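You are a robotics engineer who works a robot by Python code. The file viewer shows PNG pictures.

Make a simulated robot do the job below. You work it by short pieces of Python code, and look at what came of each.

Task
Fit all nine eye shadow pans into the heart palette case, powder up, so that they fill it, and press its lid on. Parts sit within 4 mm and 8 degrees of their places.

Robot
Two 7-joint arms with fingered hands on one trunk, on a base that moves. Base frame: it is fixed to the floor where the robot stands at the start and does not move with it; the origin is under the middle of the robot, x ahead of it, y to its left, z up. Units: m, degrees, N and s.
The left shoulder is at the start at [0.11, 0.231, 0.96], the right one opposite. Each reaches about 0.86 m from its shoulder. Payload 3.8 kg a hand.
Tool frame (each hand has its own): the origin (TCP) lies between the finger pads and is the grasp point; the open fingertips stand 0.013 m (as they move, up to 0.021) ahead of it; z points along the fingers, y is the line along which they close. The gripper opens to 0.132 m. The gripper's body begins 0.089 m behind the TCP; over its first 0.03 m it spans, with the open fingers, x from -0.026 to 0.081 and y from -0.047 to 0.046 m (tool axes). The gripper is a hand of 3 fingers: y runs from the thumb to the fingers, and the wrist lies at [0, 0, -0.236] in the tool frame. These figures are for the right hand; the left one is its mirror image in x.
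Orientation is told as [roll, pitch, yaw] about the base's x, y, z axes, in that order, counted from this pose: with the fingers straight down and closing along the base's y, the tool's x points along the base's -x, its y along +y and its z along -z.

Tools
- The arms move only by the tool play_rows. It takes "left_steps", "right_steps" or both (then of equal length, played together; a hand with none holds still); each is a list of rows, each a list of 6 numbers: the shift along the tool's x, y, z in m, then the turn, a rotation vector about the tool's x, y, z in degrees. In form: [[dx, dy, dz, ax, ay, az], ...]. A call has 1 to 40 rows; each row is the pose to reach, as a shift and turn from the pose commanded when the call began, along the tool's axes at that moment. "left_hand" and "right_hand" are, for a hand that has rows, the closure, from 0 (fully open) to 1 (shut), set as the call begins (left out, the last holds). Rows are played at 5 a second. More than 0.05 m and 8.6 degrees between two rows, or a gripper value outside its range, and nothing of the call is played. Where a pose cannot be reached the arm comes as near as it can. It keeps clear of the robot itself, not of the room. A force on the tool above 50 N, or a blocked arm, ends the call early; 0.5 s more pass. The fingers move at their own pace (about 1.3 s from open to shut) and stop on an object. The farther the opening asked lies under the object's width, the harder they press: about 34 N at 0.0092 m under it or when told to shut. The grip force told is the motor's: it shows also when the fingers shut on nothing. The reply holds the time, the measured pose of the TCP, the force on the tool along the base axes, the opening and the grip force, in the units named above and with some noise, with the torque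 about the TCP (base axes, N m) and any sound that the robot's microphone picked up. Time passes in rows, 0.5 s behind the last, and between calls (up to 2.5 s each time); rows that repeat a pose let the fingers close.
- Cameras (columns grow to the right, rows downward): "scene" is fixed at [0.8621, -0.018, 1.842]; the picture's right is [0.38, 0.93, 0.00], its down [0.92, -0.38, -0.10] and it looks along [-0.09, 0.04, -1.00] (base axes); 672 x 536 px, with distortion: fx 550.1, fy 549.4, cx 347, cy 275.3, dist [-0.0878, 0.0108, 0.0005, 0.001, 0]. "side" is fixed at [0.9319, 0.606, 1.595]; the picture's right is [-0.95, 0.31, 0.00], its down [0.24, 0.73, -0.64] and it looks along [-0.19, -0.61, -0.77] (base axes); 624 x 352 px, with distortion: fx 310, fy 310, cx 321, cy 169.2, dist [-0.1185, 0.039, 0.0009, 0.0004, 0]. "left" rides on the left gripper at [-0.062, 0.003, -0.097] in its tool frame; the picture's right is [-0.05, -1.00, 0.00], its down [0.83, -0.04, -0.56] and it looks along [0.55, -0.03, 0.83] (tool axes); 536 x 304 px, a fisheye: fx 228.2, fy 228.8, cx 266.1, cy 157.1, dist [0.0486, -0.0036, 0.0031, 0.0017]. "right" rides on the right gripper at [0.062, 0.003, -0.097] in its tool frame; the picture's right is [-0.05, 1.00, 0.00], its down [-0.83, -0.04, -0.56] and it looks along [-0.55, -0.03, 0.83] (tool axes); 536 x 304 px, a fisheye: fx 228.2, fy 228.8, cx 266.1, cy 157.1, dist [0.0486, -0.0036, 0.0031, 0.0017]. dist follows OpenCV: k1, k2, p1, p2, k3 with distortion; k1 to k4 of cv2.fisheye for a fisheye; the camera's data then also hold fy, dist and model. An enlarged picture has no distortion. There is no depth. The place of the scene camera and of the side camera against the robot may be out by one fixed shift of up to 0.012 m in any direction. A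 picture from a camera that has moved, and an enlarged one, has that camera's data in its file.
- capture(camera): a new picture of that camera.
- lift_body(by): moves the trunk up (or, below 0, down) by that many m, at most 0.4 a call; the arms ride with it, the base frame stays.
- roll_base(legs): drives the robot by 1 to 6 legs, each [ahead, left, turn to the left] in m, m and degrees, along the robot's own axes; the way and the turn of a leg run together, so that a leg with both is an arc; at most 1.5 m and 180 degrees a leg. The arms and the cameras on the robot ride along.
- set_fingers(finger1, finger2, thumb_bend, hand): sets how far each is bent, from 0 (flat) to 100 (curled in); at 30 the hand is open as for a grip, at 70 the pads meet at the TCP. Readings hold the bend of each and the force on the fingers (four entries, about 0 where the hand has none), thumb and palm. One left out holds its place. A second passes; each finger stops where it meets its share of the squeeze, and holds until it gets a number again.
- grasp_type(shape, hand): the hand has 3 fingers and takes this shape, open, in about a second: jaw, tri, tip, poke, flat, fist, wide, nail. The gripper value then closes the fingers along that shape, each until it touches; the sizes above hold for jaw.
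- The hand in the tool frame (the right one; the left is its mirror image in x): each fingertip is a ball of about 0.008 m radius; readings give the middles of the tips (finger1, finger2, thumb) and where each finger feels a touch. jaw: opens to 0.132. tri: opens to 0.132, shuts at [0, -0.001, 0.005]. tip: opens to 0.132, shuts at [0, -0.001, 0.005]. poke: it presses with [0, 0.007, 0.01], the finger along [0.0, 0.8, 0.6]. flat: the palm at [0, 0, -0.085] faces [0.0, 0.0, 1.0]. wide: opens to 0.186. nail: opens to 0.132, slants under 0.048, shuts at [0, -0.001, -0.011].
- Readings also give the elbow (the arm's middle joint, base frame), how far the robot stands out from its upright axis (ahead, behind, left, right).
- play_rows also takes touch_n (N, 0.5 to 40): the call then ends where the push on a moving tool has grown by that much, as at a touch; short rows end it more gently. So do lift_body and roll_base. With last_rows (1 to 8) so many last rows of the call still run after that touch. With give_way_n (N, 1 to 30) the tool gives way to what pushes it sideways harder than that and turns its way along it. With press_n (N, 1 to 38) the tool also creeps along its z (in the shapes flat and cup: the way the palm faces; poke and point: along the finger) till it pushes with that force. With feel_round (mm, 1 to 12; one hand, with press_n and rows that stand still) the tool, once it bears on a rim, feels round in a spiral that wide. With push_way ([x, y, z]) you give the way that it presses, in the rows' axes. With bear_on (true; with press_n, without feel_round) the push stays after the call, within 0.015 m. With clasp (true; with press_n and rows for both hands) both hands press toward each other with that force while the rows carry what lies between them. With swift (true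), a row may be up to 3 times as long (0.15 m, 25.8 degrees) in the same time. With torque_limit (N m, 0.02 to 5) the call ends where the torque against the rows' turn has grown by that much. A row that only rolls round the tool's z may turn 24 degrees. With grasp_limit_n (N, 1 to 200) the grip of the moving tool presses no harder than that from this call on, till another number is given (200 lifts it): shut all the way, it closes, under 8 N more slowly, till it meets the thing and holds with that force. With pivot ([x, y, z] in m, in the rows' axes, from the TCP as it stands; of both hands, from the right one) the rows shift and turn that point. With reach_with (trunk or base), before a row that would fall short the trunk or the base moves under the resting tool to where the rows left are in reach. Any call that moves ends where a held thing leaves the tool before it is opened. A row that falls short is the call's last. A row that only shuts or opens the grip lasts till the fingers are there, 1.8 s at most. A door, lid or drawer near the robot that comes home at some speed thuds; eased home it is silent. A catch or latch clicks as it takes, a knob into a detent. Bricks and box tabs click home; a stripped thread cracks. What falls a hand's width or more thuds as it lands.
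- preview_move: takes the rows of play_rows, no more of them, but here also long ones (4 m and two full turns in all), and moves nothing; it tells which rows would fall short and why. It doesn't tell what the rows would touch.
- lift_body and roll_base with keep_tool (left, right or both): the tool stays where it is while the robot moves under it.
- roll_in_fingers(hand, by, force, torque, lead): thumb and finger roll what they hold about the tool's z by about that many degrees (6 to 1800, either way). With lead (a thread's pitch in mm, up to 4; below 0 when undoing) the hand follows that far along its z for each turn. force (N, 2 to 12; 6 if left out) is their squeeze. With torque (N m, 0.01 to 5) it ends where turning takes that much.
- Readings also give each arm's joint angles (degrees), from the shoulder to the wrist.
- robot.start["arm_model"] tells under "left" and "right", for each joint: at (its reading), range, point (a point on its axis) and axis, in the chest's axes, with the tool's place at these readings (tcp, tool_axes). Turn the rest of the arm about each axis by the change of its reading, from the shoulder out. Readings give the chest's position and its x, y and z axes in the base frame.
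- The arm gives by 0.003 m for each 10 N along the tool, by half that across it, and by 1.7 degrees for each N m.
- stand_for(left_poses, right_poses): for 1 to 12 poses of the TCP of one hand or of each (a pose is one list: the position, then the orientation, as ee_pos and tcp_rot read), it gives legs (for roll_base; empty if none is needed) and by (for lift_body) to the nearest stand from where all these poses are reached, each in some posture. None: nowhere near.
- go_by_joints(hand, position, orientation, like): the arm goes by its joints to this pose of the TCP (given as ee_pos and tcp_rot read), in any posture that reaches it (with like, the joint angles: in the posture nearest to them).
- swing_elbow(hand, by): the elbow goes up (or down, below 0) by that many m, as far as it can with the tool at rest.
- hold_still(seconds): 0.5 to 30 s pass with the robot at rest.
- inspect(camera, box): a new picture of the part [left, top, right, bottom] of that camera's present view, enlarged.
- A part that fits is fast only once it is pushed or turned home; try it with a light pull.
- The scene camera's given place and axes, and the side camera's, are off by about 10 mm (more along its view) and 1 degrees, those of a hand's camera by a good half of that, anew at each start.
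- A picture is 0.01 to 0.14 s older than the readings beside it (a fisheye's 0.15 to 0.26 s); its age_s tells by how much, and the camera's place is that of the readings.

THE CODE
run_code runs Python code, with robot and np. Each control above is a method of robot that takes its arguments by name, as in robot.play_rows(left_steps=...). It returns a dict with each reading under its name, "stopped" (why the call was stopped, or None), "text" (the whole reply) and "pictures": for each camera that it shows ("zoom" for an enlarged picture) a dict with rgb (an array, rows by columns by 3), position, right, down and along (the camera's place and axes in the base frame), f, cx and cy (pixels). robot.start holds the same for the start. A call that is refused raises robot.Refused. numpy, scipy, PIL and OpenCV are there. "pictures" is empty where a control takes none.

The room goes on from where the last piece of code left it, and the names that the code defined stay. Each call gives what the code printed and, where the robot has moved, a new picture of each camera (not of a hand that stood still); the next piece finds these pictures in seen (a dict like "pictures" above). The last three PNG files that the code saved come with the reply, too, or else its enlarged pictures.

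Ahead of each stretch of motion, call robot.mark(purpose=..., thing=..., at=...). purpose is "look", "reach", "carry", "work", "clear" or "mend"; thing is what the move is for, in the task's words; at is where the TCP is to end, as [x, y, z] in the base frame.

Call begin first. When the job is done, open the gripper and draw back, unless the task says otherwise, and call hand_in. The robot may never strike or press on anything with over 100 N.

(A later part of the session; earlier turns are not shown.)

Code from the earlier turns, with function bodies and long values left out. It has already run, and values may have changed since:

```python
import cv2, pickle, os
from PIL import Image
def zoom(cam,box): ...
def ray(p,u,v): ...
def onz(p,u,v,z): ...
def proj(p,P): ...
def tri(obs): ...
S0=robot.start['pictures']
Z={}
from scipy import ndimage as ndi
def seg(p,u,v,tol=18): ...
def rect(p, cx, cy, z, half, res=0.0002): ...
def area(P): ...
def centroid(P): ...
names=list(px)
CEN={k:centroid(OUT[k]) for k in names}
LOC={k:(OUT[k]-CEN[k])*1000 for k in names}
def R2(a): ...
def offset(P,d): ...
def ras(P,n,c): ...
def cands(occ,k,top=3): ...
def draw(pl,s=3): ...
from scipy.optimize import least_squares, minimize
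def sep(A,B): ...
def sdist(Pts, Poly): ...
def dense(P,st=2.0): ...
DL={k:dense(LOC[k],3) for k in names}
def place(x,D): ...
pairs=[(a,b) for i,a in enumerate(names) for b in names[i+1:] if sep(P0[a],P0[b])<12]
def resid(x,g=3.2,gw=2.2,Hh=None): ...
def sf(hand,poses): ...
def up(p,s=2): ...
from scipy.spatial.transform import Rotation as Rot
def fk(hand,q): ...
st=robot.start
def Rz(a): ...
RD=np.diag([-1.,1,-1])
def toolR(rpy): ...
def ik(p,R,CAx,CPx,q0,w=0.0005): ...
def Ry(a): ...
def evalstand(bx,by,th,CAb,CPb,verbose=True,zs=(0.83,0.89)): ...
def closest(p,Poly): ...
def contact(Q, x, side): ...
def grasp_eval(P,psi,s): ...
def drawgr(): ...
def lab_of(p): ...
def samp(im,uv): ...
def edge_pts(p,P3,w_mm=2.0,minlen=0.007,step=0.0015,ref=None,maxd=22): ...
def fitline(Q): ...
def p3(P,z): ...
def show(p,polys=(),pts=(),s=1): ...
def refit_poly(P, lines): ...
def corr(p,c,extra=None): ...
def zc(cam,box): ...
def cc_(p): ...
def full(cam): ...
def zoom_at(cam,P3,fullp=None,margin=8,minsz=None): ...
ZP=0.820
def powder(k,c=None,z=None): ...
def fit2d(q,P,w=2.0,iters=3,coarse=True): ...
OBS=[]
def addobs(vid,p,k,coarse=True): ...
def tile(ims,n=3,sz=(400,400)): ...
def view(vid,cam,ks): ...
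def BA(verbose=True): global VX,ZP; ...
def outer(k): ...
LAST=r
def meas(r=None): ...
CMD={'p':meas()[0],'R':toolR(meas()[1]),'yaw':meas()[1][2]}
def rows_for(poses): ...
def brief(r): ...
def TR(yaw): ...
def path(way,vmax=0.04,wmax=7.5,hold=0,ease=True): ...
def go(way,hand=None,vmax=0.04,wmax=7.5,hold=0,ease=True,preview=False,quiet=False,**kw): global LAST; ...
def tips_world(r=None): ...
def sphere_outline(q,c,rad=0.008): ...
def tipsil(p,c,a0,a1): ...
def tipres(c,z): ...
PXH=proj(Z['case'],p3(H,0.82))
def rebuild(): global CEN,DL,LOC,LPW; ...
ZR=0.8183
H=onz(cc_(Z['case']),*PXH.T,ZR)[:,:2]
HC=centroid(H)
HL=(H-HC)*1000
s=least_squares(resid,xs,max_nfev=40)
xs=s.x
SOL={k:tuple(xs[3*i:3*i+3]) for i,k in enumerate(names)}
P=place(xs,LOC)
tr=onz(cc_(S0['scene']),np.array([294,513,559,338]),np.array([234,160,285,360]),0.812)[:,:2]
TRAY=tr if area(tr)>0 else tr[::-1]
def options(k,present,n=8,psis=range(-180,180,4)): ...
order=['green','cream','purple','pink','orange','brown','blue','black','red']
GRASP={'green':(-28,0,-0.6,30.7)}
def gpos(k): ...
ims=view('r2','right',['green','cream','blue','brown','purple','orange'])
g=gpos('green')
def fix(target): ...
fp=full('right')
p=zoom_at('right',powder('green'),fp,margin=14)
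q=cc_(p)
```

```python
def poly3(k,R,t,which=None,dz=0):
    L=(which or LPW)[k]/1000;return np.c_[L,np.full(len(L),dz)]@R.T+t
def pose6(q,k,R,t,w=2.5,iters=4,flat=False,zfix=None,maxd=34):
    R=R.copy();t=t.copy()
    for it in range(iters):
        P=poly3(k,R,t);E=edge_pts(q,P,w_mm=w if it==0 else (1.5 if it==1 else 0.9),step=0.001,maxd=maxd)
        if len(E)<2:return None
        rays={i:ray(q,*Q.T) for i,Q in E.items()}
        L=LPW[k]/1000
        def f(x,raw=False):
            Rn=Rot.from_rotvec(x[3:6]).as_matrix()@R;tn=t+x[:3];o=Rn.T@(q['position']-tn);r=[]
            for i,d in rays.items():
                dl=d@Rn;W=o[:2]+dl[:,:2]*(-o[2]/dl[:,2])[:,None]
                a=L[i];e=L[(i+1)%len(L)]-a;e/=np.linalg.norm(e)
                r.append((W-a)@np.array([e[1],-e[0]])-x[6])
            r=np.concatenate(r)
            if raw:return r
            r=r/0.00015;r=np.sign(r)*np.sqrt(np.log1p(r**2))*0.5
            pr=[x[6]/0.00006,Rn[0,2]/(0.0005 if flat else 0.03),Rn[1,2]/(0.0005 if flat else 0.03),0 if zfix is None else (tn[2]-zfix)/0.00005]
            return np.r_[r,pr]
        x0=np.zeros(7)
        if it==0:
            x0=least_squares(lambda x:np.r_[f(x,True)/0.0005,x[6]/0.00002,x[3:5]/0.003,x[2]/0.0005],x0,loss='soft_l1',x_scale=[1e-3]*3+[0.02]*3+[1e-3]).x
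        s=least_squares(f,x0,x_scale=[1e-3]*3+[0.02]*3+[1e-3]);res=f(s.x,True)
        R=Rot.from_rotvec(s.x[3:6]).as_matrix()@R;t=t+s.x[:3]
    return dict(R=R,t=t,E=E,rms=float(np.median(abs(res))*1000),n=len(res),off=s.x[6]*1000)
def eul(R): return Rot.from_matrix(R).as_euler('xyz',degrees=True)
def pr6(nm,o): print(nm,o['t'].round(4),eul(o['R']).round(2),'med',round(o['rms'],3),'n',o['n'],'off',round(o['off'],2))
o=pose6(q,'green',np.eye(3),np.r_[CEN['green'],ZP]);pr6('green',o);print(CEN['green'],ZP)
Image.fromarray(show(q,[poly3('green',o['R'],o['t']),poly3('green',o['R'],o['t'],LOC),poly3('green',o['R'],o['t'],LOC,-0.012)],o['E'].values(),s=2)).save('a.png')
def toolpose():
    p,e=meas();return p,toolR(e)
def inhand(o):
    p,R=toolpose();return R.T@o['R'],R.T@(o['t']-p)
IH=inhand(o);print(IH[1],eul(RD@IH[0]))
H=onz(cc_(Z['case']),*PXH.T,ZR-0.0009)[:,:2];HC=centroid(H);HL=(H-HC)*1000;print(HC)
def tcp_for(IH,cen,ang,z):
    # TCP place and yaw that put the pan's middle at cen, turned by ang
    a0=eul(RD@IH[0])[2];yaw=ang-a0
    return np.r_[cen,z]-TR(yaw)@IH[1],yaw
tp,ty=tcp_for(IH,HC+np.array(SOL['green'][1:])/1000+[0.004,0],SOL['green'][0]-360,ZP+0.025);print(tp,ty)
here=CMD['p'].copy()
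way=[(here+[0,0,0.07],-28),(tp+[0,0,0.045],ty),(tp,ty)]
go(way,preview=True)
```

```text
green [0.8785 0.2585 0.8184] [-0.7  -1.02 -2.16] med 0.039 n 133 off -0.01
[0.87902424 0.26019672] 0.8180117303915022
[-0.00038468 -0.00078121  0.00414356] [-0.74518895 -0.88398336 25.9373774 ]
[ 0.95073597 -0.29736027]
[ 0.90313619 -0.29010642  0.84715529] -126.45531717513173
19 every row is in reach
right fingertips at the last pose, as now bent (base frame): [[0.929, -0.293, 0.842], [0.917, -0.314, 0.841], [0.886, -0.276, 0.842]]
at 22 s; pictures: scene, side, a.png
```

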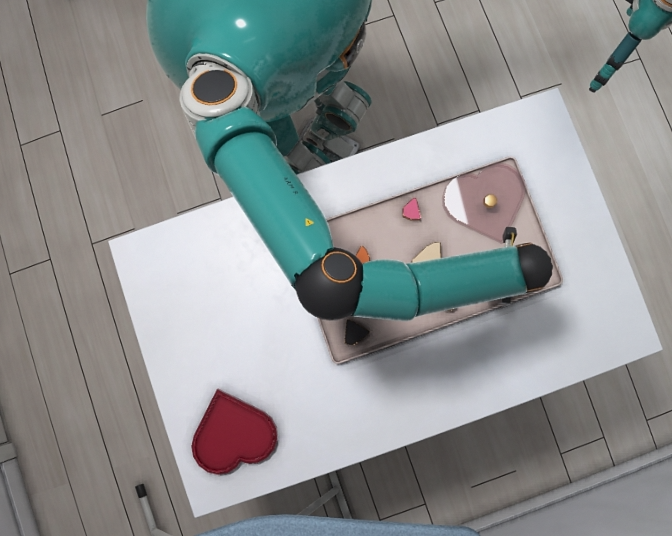

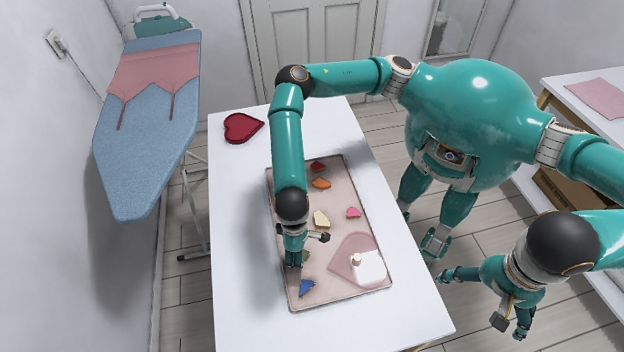

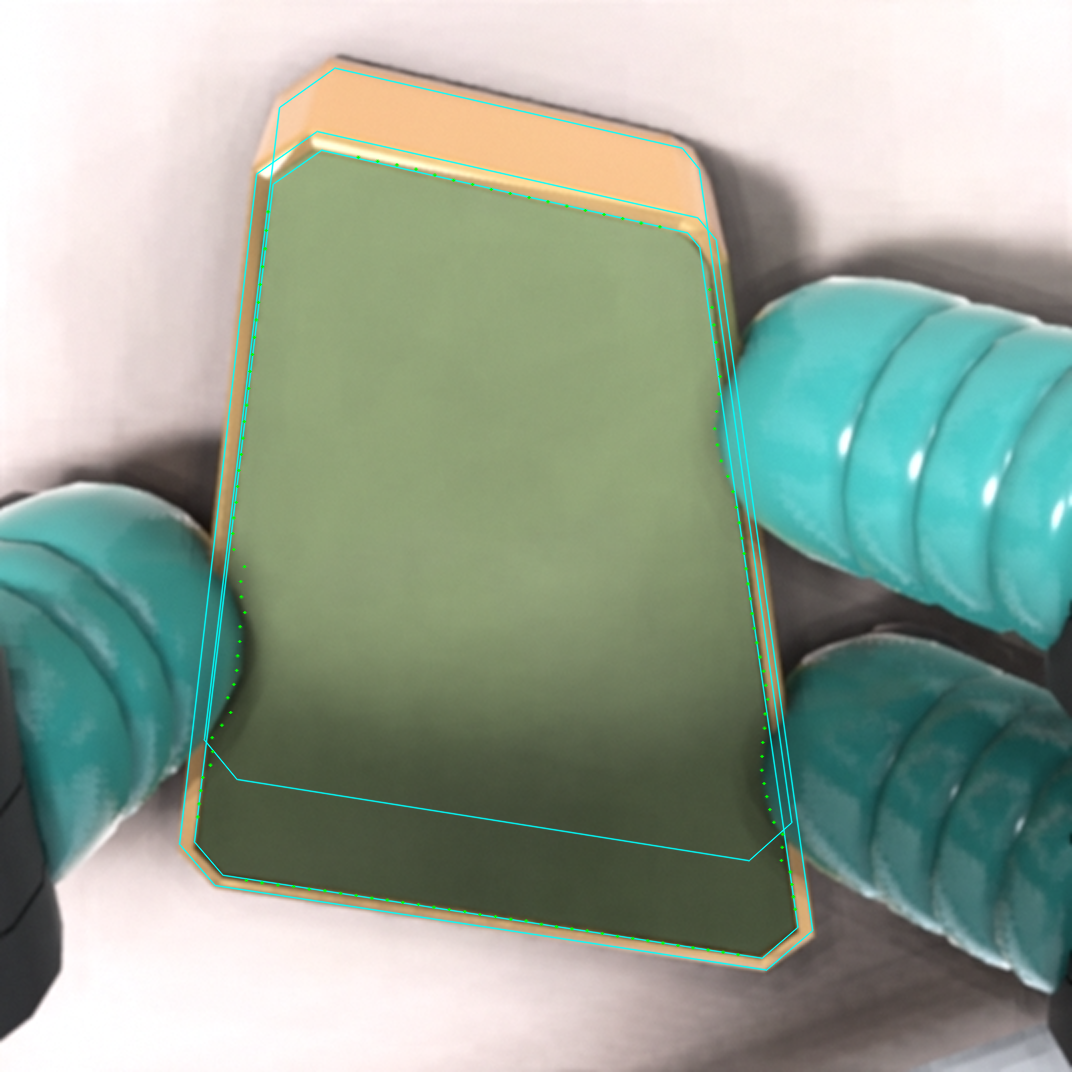

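```python
robot.mark(purpose='carry',thing='green eye shadow pan',at=[*map(float,tp[:2]),0.822])
go(way,hold=2)
def held(k,IH,fp=None,w=2.5):
    p,R=toolpose();R0=R@IH[0];t0=p+R@IH[1]
    pic=zoom_at('right',poly3(k,R0,t0),fp,margin=8);q=cc_(pic);o=pose6(q,k,R0,t0,w=w);o['q']=q;return o
_ep=edge_pts
def edge_pts(p,P3,**kw):
    E=_ep(p,P3,**kw)
    if p.get('cam')=='right' and MASKTIPS:
        out={}
        for i,Q in E.items():
            d=ray(p,*Q.T);d/=np.linalg.norm(d,axis=1)[:,None];ok=np.ones(len(Q),bool)
            for c in tips_world(): ok&=np.linalg.norm(np.cross(d,c-p['position']),axis=1)>0.0095
            if ok.sum()>=3:out[i]=Q[ok]
        return out
    return E
MASKTIPS=True
o=held('green',IH);pr6('green',o);IH=inhand(o);print(IH[1],eul(RD@IH[0]))
fp=full('right')
pc=zoom_at('right',p3(H,ZR),fp);q=cc_(pc)
Image.fromarray(show(q,[p3(H,ZR-0.0009)],s=2)).save('a.png')
pt=zoom_at('right',np.r_[p3(H,ZR)[np.argsort(H[:,0])[:1]],[o['t']]],fp,minsz=130);q=cc_(pt)
Image.fromarray(show(q,[p3(H,ZR-0.0009)],s=2)).save('b.png')
```

```text
t 25.9 pos [0.9051, -0.2907, 0.8457] rot [-0.2, -0.2, -126.4] F [0.2, 0.1, 0.5] open 0.0266 grip 7.9
  tips [[0.0122, 0.0208, 0.0041], [-0.0123, 0.0235, 0.0053], [-0.0005, -0.0231, 0.0052]] ff [3.3, 4.5, 0.1, 0.1, 7.7, 0.1] q [134.7, 130.5, -118.4, 89.8, 97.8, -82.5, 54.5] stopped None
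   ['left_mean force: [-0.26, -0.06, 0.36]', 'right_mean force: [0.34, 0.29, -0.63]', 'right_touch: [[0.0113, 0.0149, 0.0041], [-0.0117, 0.0186, 0.0056], [-0.0012, -0.0167, 0.0053]]', "right joints allow a turn about the tool's z of: [110.0, -220.0]", 'stops so far: 1']
  cmd [ 0.9031 -0.2901  0.8472] -126.5
green [ 0.9066 -0.2918  0.8432] [   0.6     0.41 -100.37] med 0.039 n 93 off 0.0
[-7.92771421e-06  1.84520471e-03  2.49179389e-03] [ 0.86342541  0.50494334 26.02972018]
at 26 s; pictures: scene, right, side, a.png, b.png
```

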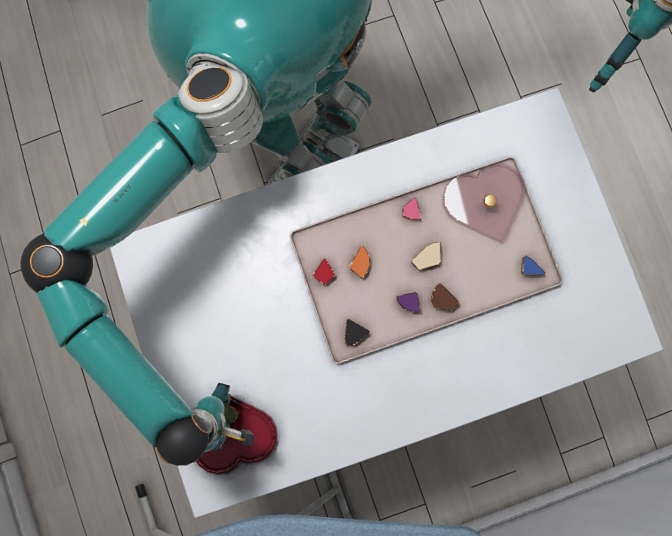

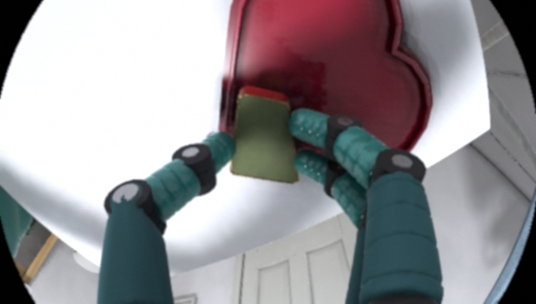

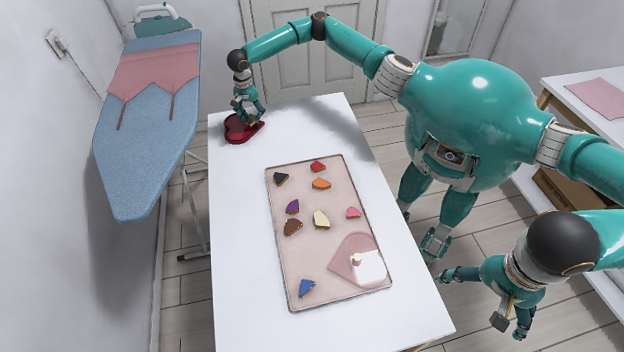

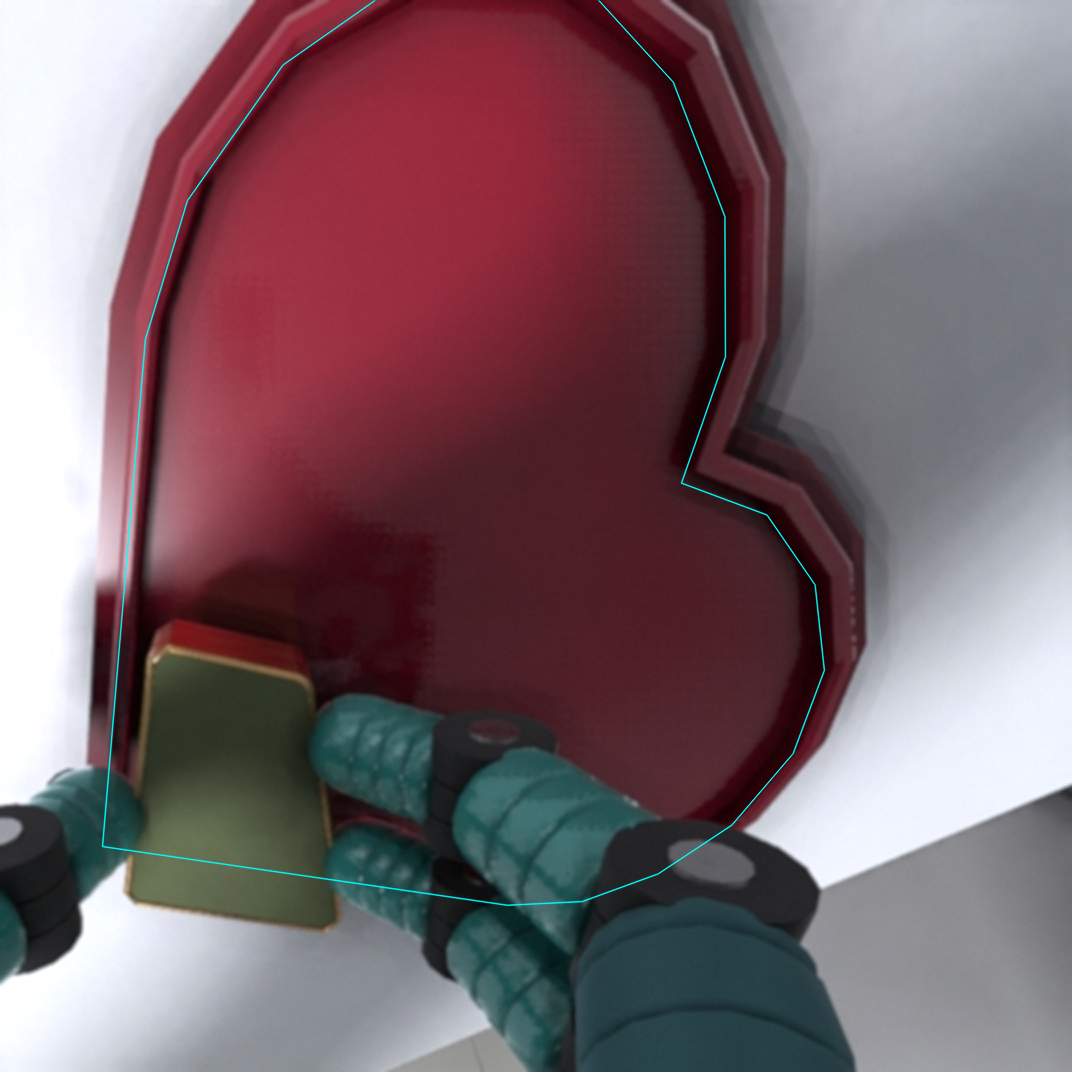

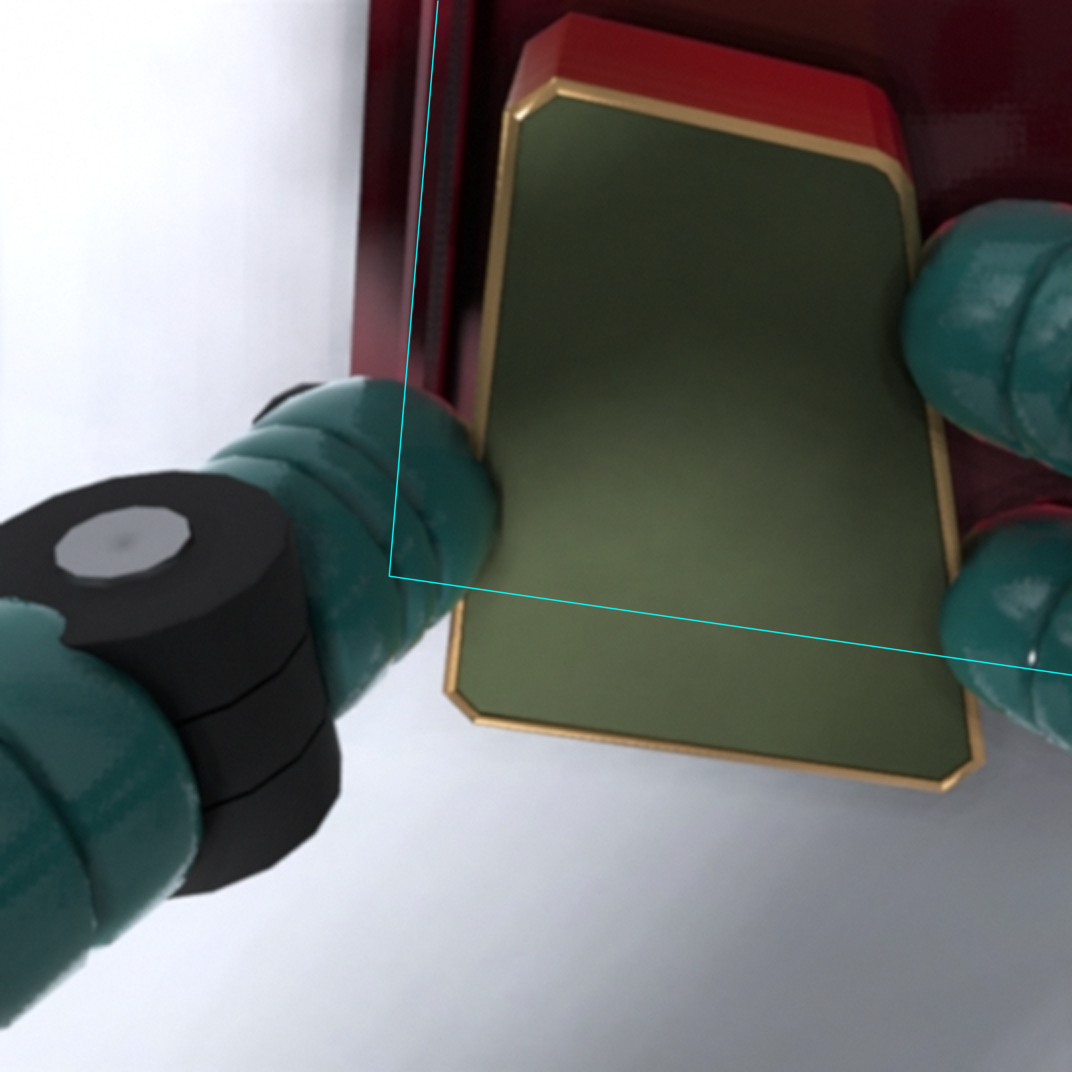

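```python
def mount(p,pos,rot):
    R=toolR(rot);Rc=np.array([p['right'],p['down'],p['along']]).T
    return R.T@(p['position']-np.array(pos)),R.T@Rc
m0=mount(S0['right'],st['right_ee_pos'],st['right_tcp_rot']);print(m0[0],Rot.from_matrix(m0[1]).as_rotvec(degrees=True))
for p in (fp,seen['right'],pc,full('right')):
    m=mount(p,*meas());print(p['position'],m[0],Rot.from_matrix(m[1]).as_rotvec(degrees=True),p['age_s'])
print(LAST['pictures'].keys())
for v,(pos,rot) in {'r0':([0.708,0.1791,1.0747],[0.1,0.1,33.7]),'r1':([0.8766,0.2559,0.9501],[0.1,-0.1,-28.2]),'r2':([0.879,0.2607,0.8243],[0.1,-0.1,-28.1])}.items():
    p=[o_[1] for o_ in OBS if o_[0]==v][0];m=mount(p,pos,rot);print(v,m[0],Rot.from_matrix(m[1]).as_rotvec(degrees=True))
```

```text
[ 0.06432851  0.00327158 -0.09830686] [-25.86234961 -27.31424003  90.08718596]
[ 0.9455 -0.2432  0.9443] [ 0.06186202  0.00398535 -0.09883105] [-26.03682488 -27.21884645  90.16962933] 0.253
[ 0.9455 -0.2432  0.9443] [ 0.06186202  0.00398535 -0.09883105] [-26.03682488 -27.21884645  90.16962933] 0.253
[ 0.9455 -0.2432  0.9443] [ 0.06186202  0.00398535 -0.09883105] [-26.03682488 -27.21884645  90.16962933] 0.253
[ 0.9455 -0.2432  0.9443] [ 0.06186202  0.00398535 -0.09883105] [-26.03682488 -27.21884645  90.16962933] 0.253
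dict_keys([])
r0 [ 0.06201959  0.00367636 -0.09798564] [-26.04001543 -27.35781776  89.95956737]
r1 [ 0.06191033  0.00273982 -0.09860357] [-25.83160538 -27.23958942  90.0866964 ]
r2 [ 0.06135374  0.00223545 -0.09790348] [-25.85537385 -27.25965054  90.06968914]
at 26 s; pictures: none, as the robot has not moved
```

```python
def gam(im,g=0.55): return (255*(im/255.)**g).astype(np.uint8)
CZ=[zc('right',b) for b in([200,0,300,100],[340,0,440,100],[350,70,450,170],[215,60,315,160])]
Image.fromarray(np.vstack([np.hstack([gam(c['rgb']) for c in CZ[:2]]),np.hstack([gam(c['rgb']) for c in CZ[2:]])])).save('a.png')
a=zoom_at('side',p3(H,ZR));b=zoom_at('scene',p3(H,ZR))
Image.fromarray(gam(up(a))).save('b.png');Image.fromarray(gam(up(Z['case']))).save('c.png')
```

```text
at 26 s; pictures: a.png, b.png, c.png
```

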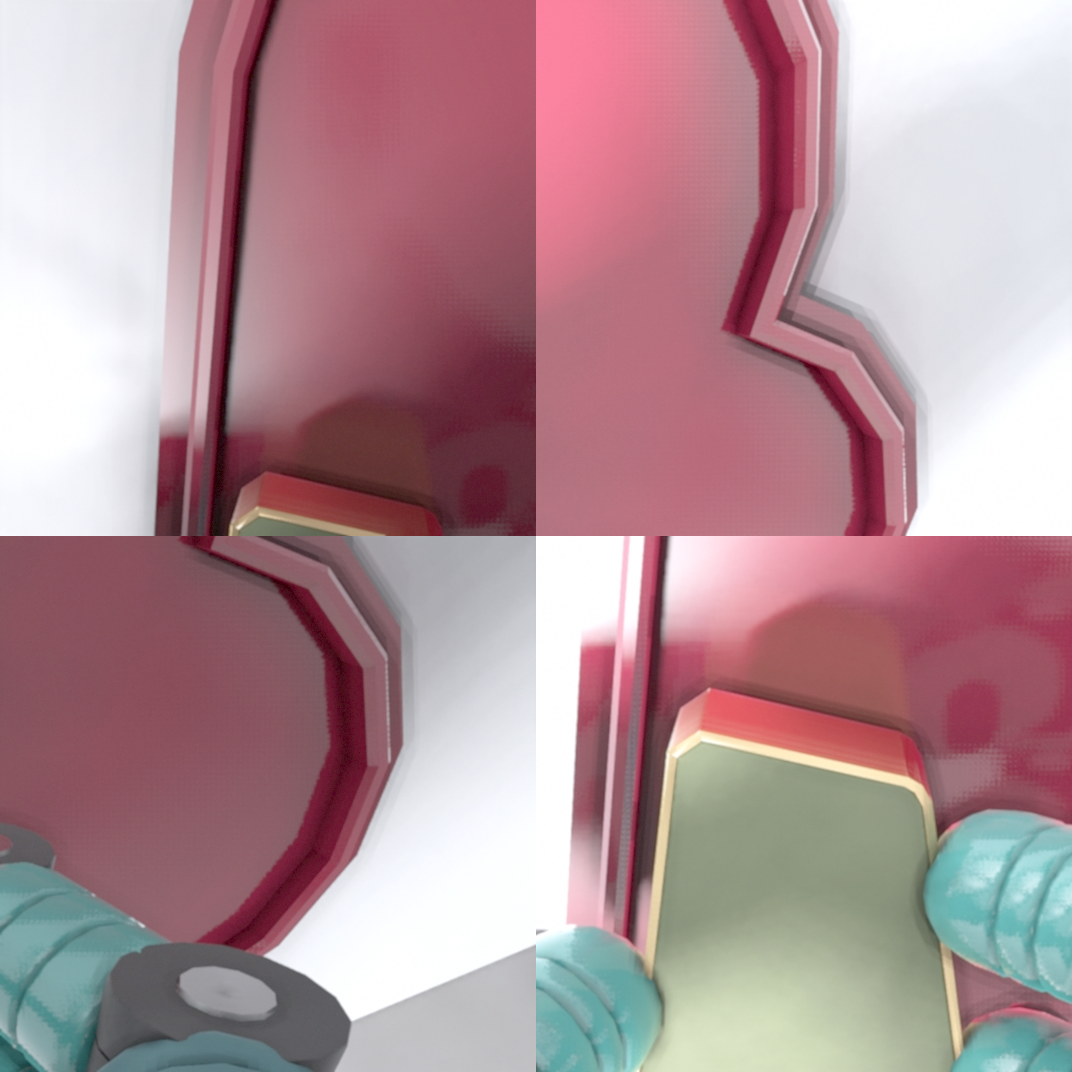

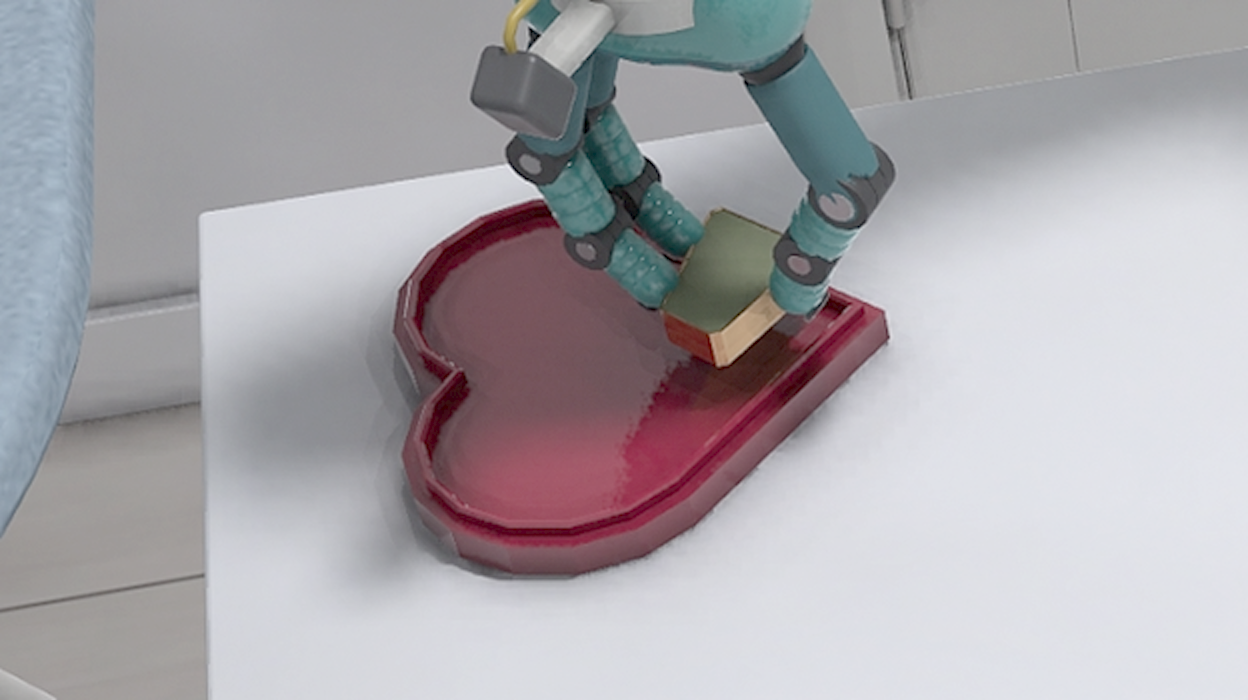

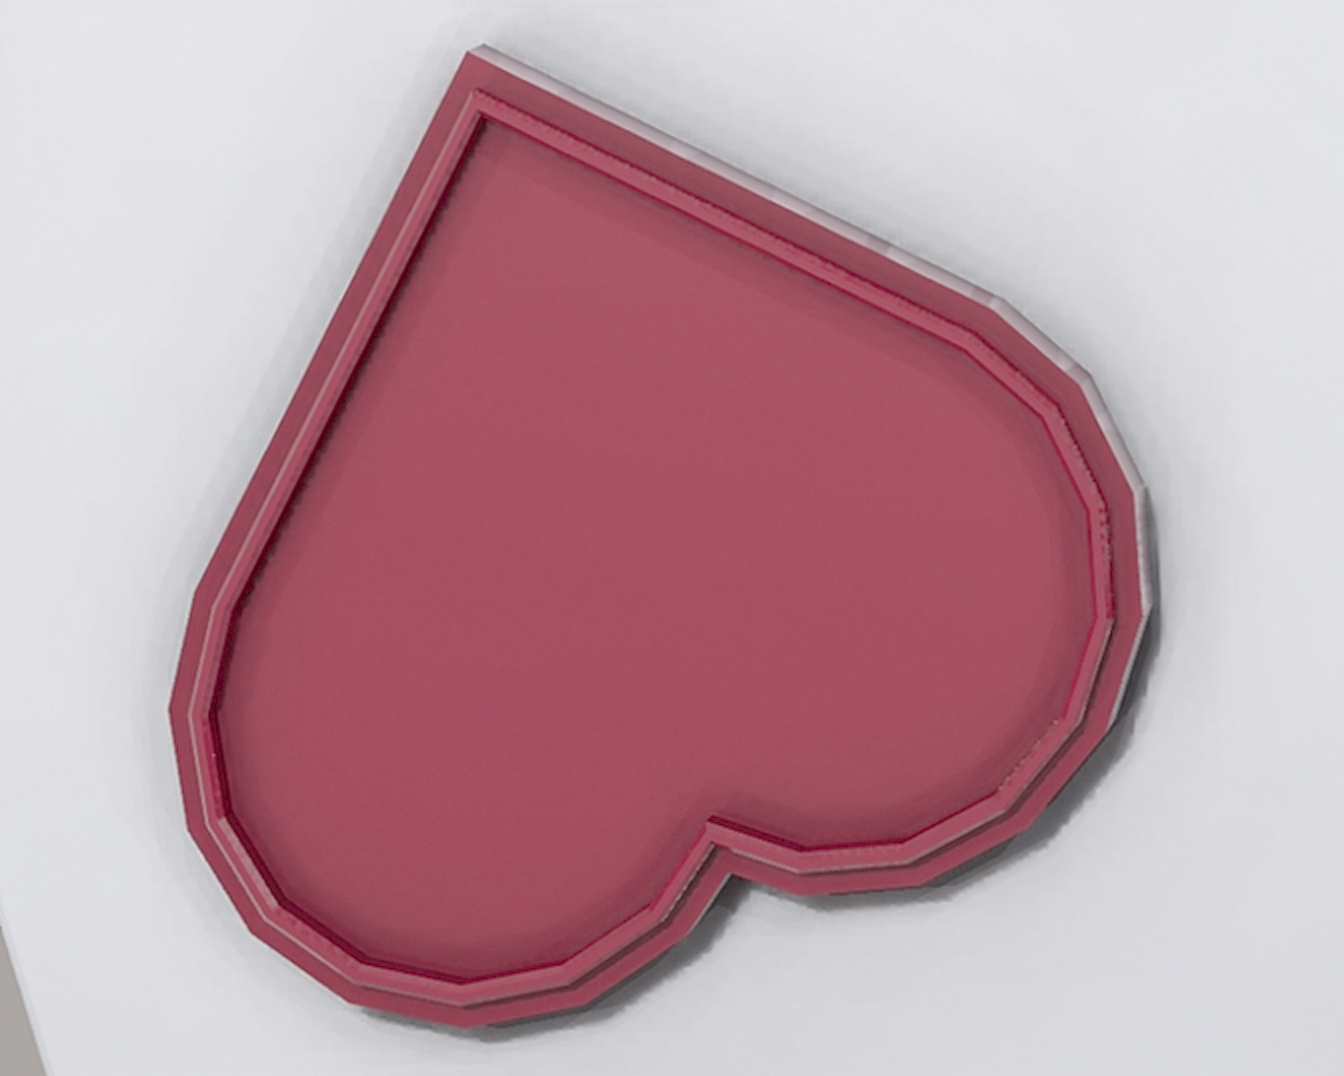

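```python
ov=np.array([(469,55),(988,308),(1075,380),(1133,492),(1141,615),(1108,728),(1030,826),(920,884),(803,893),(731,874),(680,940),(584,1005),(468,1026),(350,1000),(253,932),(188,828),(168,708),(198,585)],float)/2-0.25
ZL=0.8115
OW=onz(cc_(Z['case']),*ov.T,ZL)[:,:2]
if area(OW)<0:OW=np.r_[OW[:1],OW[:0:-1]]
ax=OW[9]-OW[0];a0=np.degrees(np.arctan2(ax[1],ax[0]));c0=centroid(OW)
OL=(OW-c0)@R2(a0)
M=np.r_[OL[:1],OL[:0:-1]]*[1,-1];print(((OL-M)*1000).round(1).T);OL=(OL+M)/2
def casepoly(OLx,pose,z,off=0):
    P=offset(OLx,off) if off else OLx
    return p3(P@R2(pose[2]).T+pose[:2],z)
def sil_pts(q,Ptop,Pbot=None,w_mm=2.0,step=0.002):
    """outer silhouette of the case: only edges whose wall faces away from the camera"""
    L=lab_of(q);out={}
    for i in range(len(Ptop)):
        a,b=Ptop[i],Ptop[(i+1)%len(Ptop)];l=np.linalg.norm(b-a);e=(b-a)/l;n=np.array([e[1],-e[0],0])
        if n@(q['position']-a)>-0.002:continue
        s=np.arange(0.002,l-0.0019,step);t=np.arange(-w_mm,w_mm+0.001,0.05)/1000
        uv=proj(q,a+s[:,None,None]*e+t[None,:,None]*n);pr=samp(L,uv);pts=[]
        for j in range(len(s)):
            v=pr[j]
            if v.min()<-200:continue
            o_=np.median(v[-8:],0)
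            if abs(o_[1])>7 or o_[0]<25:continue
            if v[:len(t)//2+10,1].max()<9:continue
            f=ndi.gaussian_filter1d(v,1.5,axis=0);g=np.gradient(f,axis=0);g=g[:,0]-g[:,1]
            ok=np.nonzero(g>0.45*g.max())[0];k1=ok[-1];k0=k1
            while k0-1 in ok:k0-=1
            ww=g[k0:k1+1];kk=(np.arange(k0,k1+1)*ww).sum()/ww.sum()
            if kk<4 or kk>len(t)-8:continue
            k=int(kk);pts.append(uv[j,k]*(1-kk+k)+uv[j,k+1]*(kk-k))
        if len(pts)>=3:out[i]=np.array(pts)
    return out
pose0=np.r_[c0,a0];print(pose0)
qs=cc_(Z['case']);Es=sil_pts(qs,casepoly(OL,pose0,ZL))
def eres(q,E,P):
    r=[]
    for i,Q in E.items():
        W=onz(q,*Q.T,P[0,2])[:,:2];a=P[i,:2];e=P[(i+1)%len(P),:2]-a;e/=np.linalg.norm(e);r.append((W-a)@[e[1],-e[0]])
    return np.concatenate(r) if r else np.zeros(0)
print({i:round(eres(qs,{i:Q},casepoly(OL,pose0,ZL)).mean()*1000,2) for i,Q in Es.items()})
ph=pose0+[0.003,0.001,0]
ims=[]
for c in CZ:
    q=cc_(c);E=sil_pts(q,casepoly(OL,ph,ZL),w_mm=4);ims.append(gam(show(q,[casepoly(OL,ph,ZL)],E.values())))
Image.fromarray(tile(ims,2,(536,536))).save('a.png')
Image.fromarray(gam(show(qs,[casepoly(OL,pose0,ZL),casepoly(OL,pose0,ZL+0.006,-0.0075)],Es.values(),s=2))).save('b.png')
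```

```text
[[ 0.  -0.4  1.1  0.2  0.3  0.4  0.   0.2  0.5  0.  -0.5 -0.2 -0.  -0.4
  -0.3 -0.2 -1.1  0.4]
 [ 0.3  0.2 -0.6  0.   0.   0.9  0.9 -0.1 -0.7  0.3 -0.7 -0.1  0.9  0.9
   0.   0.  -0.6  0.2]]
[ 0.95096655 -0.29860313 -4.0761788 ]
{0: np.float64(0.44), 1: np.float64(0.29), 2: np.float64(0.28), 3: np.float64(0.41), 4: np.float64(0.39), 9: np.float64(1.56)}
at 26 s; pictures: a.png, b.png
```

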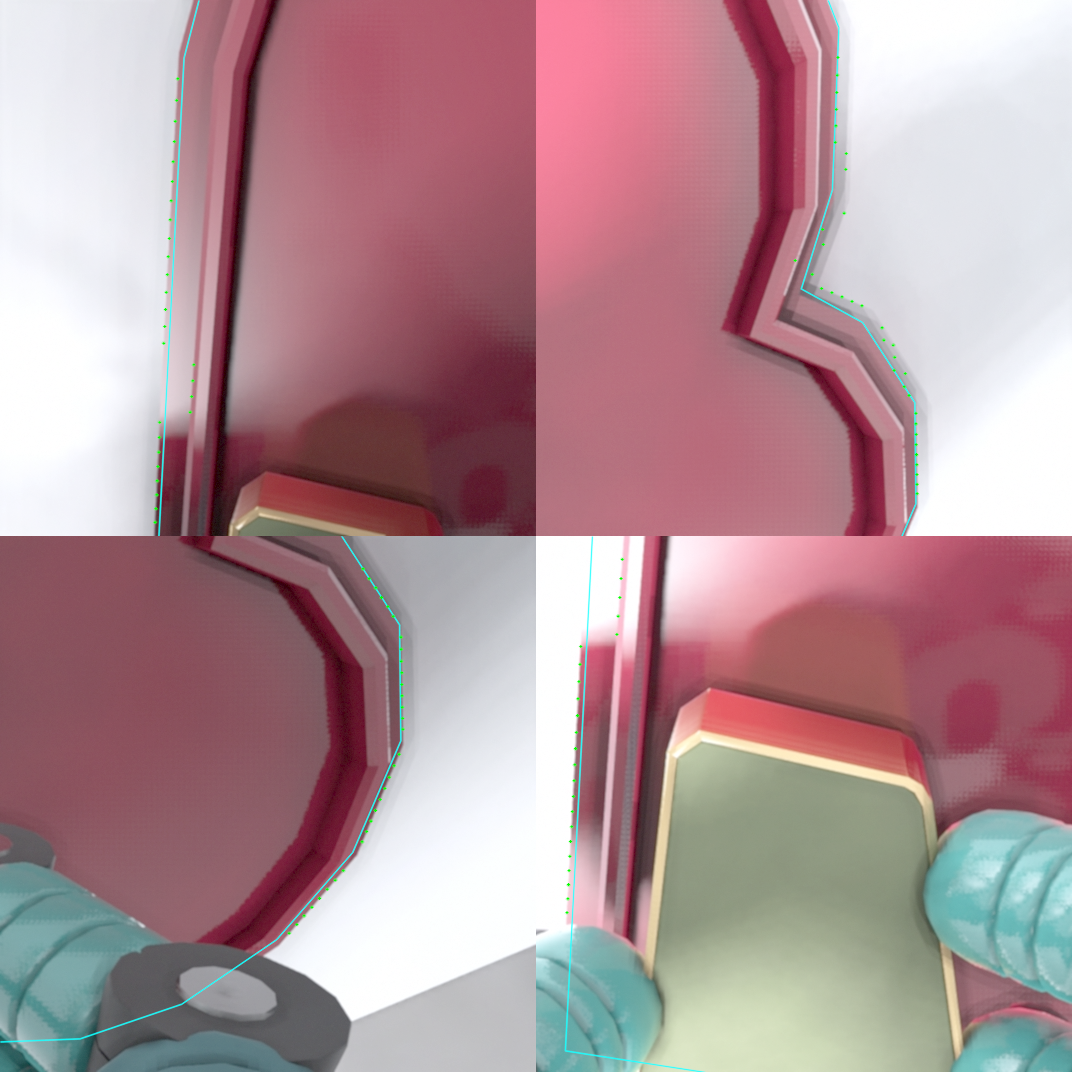

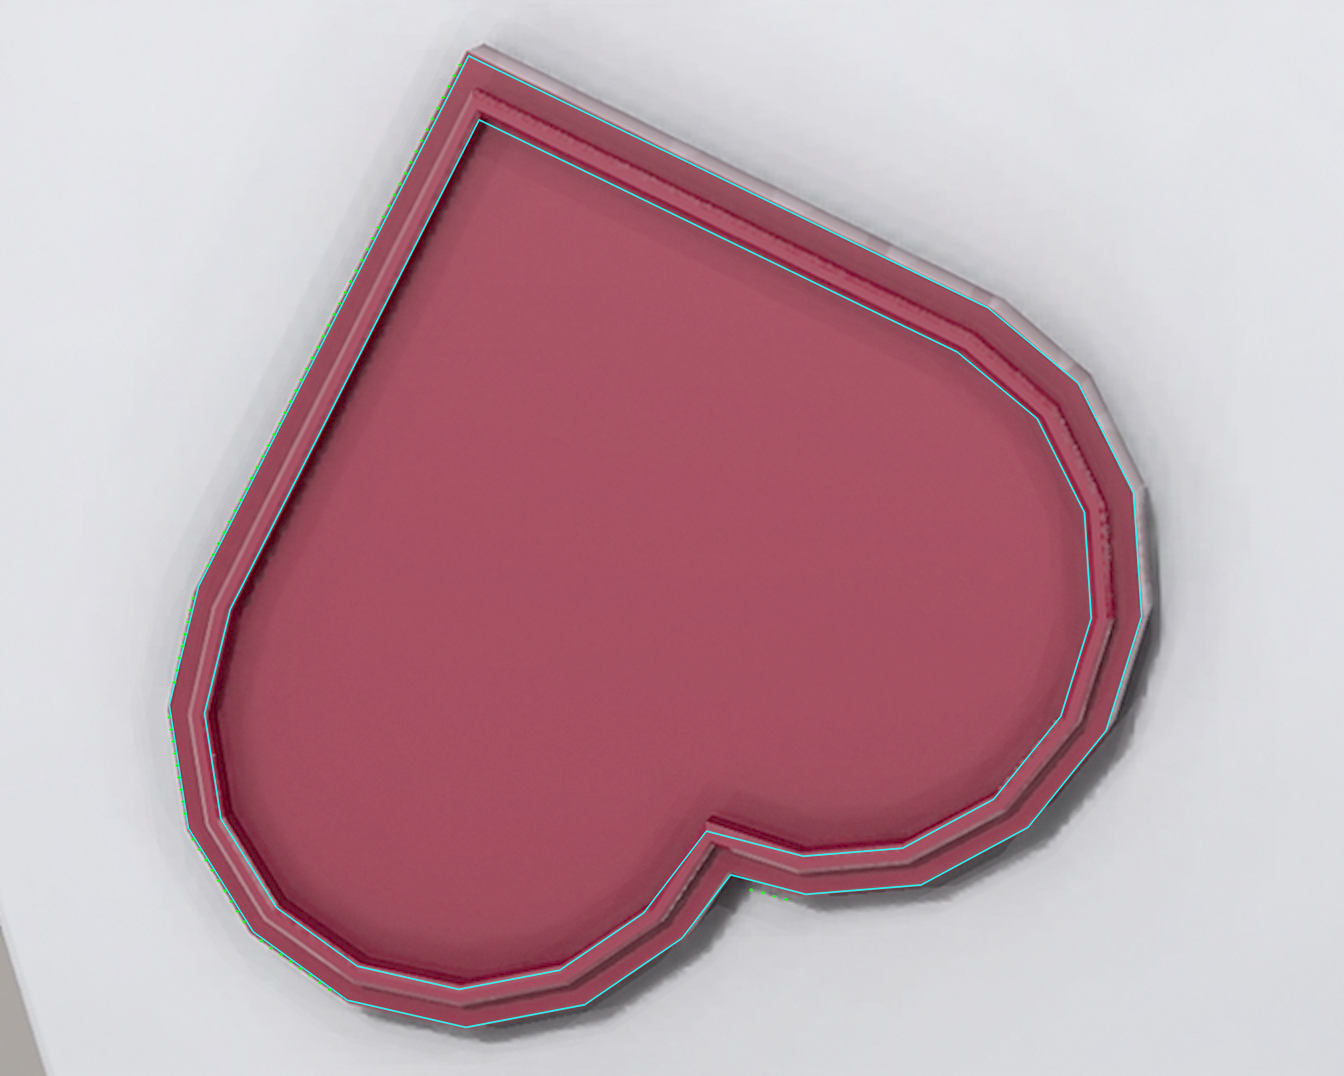

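```python
def grad_pts(q,P,w_mm=0.8,step=0.002,only_away=False,ming=1.2,wts=(0.5,1.0)):
    L=lab_of(q);out={}
    for i in range(len(P)):
        a,b=P[i],P[(i+1)%len(P)];l=np.linalg.norm(b-a);e=(b-a)/l;n=np.array([e[1],-e[0],0])
        if only_away and n@(q['position']-a)>-0.002:continue
        s=np.arange(0.002,l-0.0019,step);t=np.arange(-w_mm-0.3,w_mm+0.301,0.05)/1000
        uv=proj(q,a+s[:,None,None]*e+t[None,:,None]*n);pr=samp(L,uv);pts=[]
        for j in range(len(s)):
            v=pr[j]
            if v.min()<-200 or v[:,1].min()<-6 or v[0,1]<8:continue
            g=np.gradient(ndi.gaussian_filter1d(v,2,axis=0),axis=0);g=wts[0]*g[:,0]-wts[1]*g[:,1]
            k=g[4:-4].argmax()+4
            if k<=4 or k>=len(t)-5 or g[k]<ming*0.2:continue
            d=0.5*(g[k-1]-g[k+1])/(g[k-1]-2*g[k]+g[k+1]);pts.append(uv[j,k]+d*(uv[j,k+1]-uv[j,k]))
        if len(pts)>=3:out[i]=np.array(pts)
    return out
def rob(r,s): r=r/s;return np.sign(r)*np.sqrt(np.log1p(r**2))
def sym(v):
    h=np.r_[[[v[0],0]],v[1:17].reshape(8,2),[[v[17],0]]];return np.r_[h,h[8:0:-1]*[1,-1]]
v0=np.r_[OL[0,0],OL[1:9].ravel(),OL[9,0]]
for it in range(2):
    Es=grad_pts(qs,casepoly(OL,pose0,ZL),w_mm=1.0,step=0.001,wts=(0.15,1))
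    s=least_squares(lambda x:np.r_[rob(eres(qs,Es,casepoly(sym(x[:18]),np.r_[x[18:20],x[20]*1000],ZL)),0.0002),(x[:18]-v0)/0.001],np.r_[v0,pose0[:2],pose0[2]/1000],x_scale=1e-3)
    OL=sym(s.x[:18]);pose0=np.r_[s.x[18:20],s.x[20]*1000]
print({i:round(float(np.median(eres(qs,{i:Q},casepoly(OL,pose0,ZL))))*1000,2) for i,Q in Es.items()})
print(pose0,(np.linalg.norm(np.roll(OL,-1,0)-OL,axis=1)*1000).round(1))
e=np.roll(OL,-1,0)-OL;print(np.degrees(np.arctan2(e[:,1],e[:,0])).round(1))
def shifted(p,x):
    q=cc_(p);Rx=Rot.from_rotvec(x[3:6]).as_matrix();c=np.r_[pose0[:2],ZL]
    q['position']=c+Rx@(q['position']-c)+x[:3]
    for k in('right','down','along'):q[k]=Rx@q[k]
    return q
CZ2=CZ+[zc('right',b) for b in([230,0,330,60],[290,120,380,210])]
xh=np.array([-0.003,-0.001,0,0,0,0.])
for it in range(3):
    PC=casepoly(OL,pose0,ZL)
    EE=[grad_pts(shifted(c,xh),PC,w_mm=2.0 if it==0 else 0.8,only_away=True) for c in CZ2]
    s=least_squares(lambda x:np.r_[np.concatenate([0.5*rob(eres(shifted(c,x),E,PC),0.0002) for c,E in zip(CZ2,EE)]),x[3:5]/0.003],xh,x_scale=[1e-3]*3+[0.01]*3);xh=s.x
print((xh[:3]*1000).round(2),np.degrees(xh[3:]).round(2),[{i:round(float(np.median(eres(shifted(c,xh),{i:Q},PC)))*1000,2) for i,Q in E.items()} for c,E in zip(CZ2,EE)])
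def scan(qlist,ds,zs):
    M=np.zeros((len(zs),len(ds)));Nn=np.zeros_like(M)
    for q in qlist:
        L=lab_of(q)
        for iz,z in enumerate(zs):
            for i in range(18):
                a,b=casepoly(OL,pose0,z)[[i,(i+1)%18]];l=np.linalg.norm(b-a);e=(b-a)/l;n=np.array([e[1],-e[0],0])
                mg=0.009 if i in(0,17) else 0.004
                s=np.arange(mg,l-mg,0.002)
                pr=samp(L,proj(q,a+s[:,None,None]*e+ds[None,:,None]*n))
                ok=(pr.min(axis=(1,2))>-6-200)&(pr[...,1].min(1)>-6)
                if ok.sum()<2:continue
                m=pr[ok].mean(0);g=np.linalg.norm(np.gradient(m,axis=0),axis=1);M[iz]+=np.sqrt(g/ (g.max()+1e-6));Nn[iz]+=1
    return M/np.maximum(Nn,1)
ds=np.arange(-0.012,0.002,0.0001);zs=np.arange(ZL+0.009,ZL-0.008,-0.0002)
M1=scan([shifted(c,xh) for c in CZ2],ds,zs);M2=scan([qs],ds,zs)
import matplotlib;matplotlib.use('Agg');import matplotlib.pyplot as plt
fig,axs=plt.subplots(1,2,figsize=(14,8))
for a_,M in zip(axs,(M1,M2)):a_.imshow(M,extent=[ds[0]*1000,ds[-1]*1000,(zs[-1]-ZL)*1000,(zs[0]-ZL)*1000]);a_.grid(alpha=0.2)
plt.tight_layout();plt.savefig('a.png');plt.close()
```

```text
{0: -0.02, 1: -0.03, 2: -0.01, 3: 0.03, 4: 0.04, 5: 0.01, 6: 0.02, 7: -0.01, 8: -0.08, 9: 0.11, 10: 0.01, 11: -0.03, 12: 0.02, 13: -0.05, 14: -0.02, 15: 0.01, 16: 0.04, 17: 0.02}
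[ 0.9511142  -0.29872402 -4.09333439] [99.2 19.5 20.  20.  20.4 20.  20.  19.5 13.  13.  19.5 20.  20.  20.4
 20.  20.  19.5 99.2]
[ -45.3  -30.7   -8.3   14.2   36.5   59.3   81.8  104.2  126.1   53.9
   75.8   98.2  120.7  143.5  165.8 -171.7 -149.3 -134.7]
[-2.32 -0.76 -0.96] [ 0.   -0.02 -0.18] [{17: -0.0}, {6: -0.08, 7: -0.02, 8: 0.12, 9: 0.04, 10: -0.01}, {4: 0.05, 5: -0.02, 6: -0.02, 7: 0.02}, {17: -0.01}, {16: 0.07}, {}]
Traceback (most recent call last):
  File "code35", line 57, in <module>
    import matplotlib;matplotlib.use('Agg');import matplotlib.pyplot as plt
    ^^^^^^^^^^^^^^^^^
ModuleNotFoundError: No module named 'matplotlib'
at 26 s; pictures: 145_zoom.png, 146_zoom.png
```

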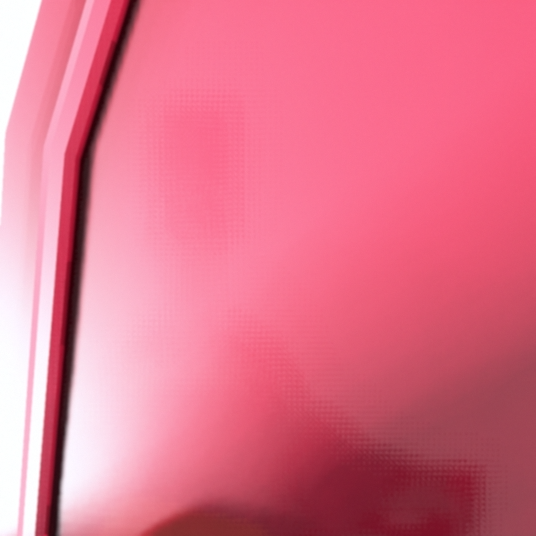

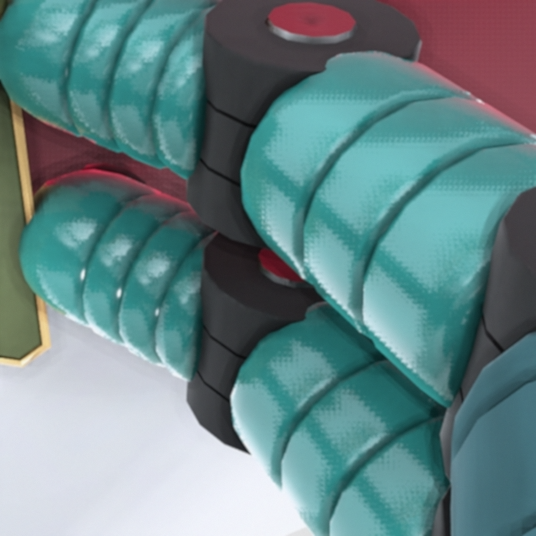

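```python
def heat(M,s=6):
    m=(M-M.min())/(M.max()-M.min());im=cv2.applyColorMap((m*255).astype(np.uint8),cv2.COLORMAP_VIRIDIS)[...,::-1]
    im=cv2.resize(im,(M.shape[1]*s,M.shape[0]*2*s),interpolation=cv2.INTER_CUBIC).copy()
    for d in range(-12,3):
        x=int((d/1000-ds[0])/0.0001*s+s/2);cv2.line(im,(x,0),(x,12),(255,255,255));cv2.putText(im,str(d),(x-8,26),0,0.45,(255,255,255))
    for z in range(-8,10):
        y=int((zs[0]-ZL-z/1000)/0.0002*2*s+s);cv2.line(im,(0,y),(12,y),(255,255,255));cv2.putText(im,str(z),(14,y+4),0,0.45,(255,255,255))
    return im
Image.fromarray(np.hstack([heat(M1),heat(M2)])).save('a.png')
```

```text
at 26 s; pictures: a.png
```

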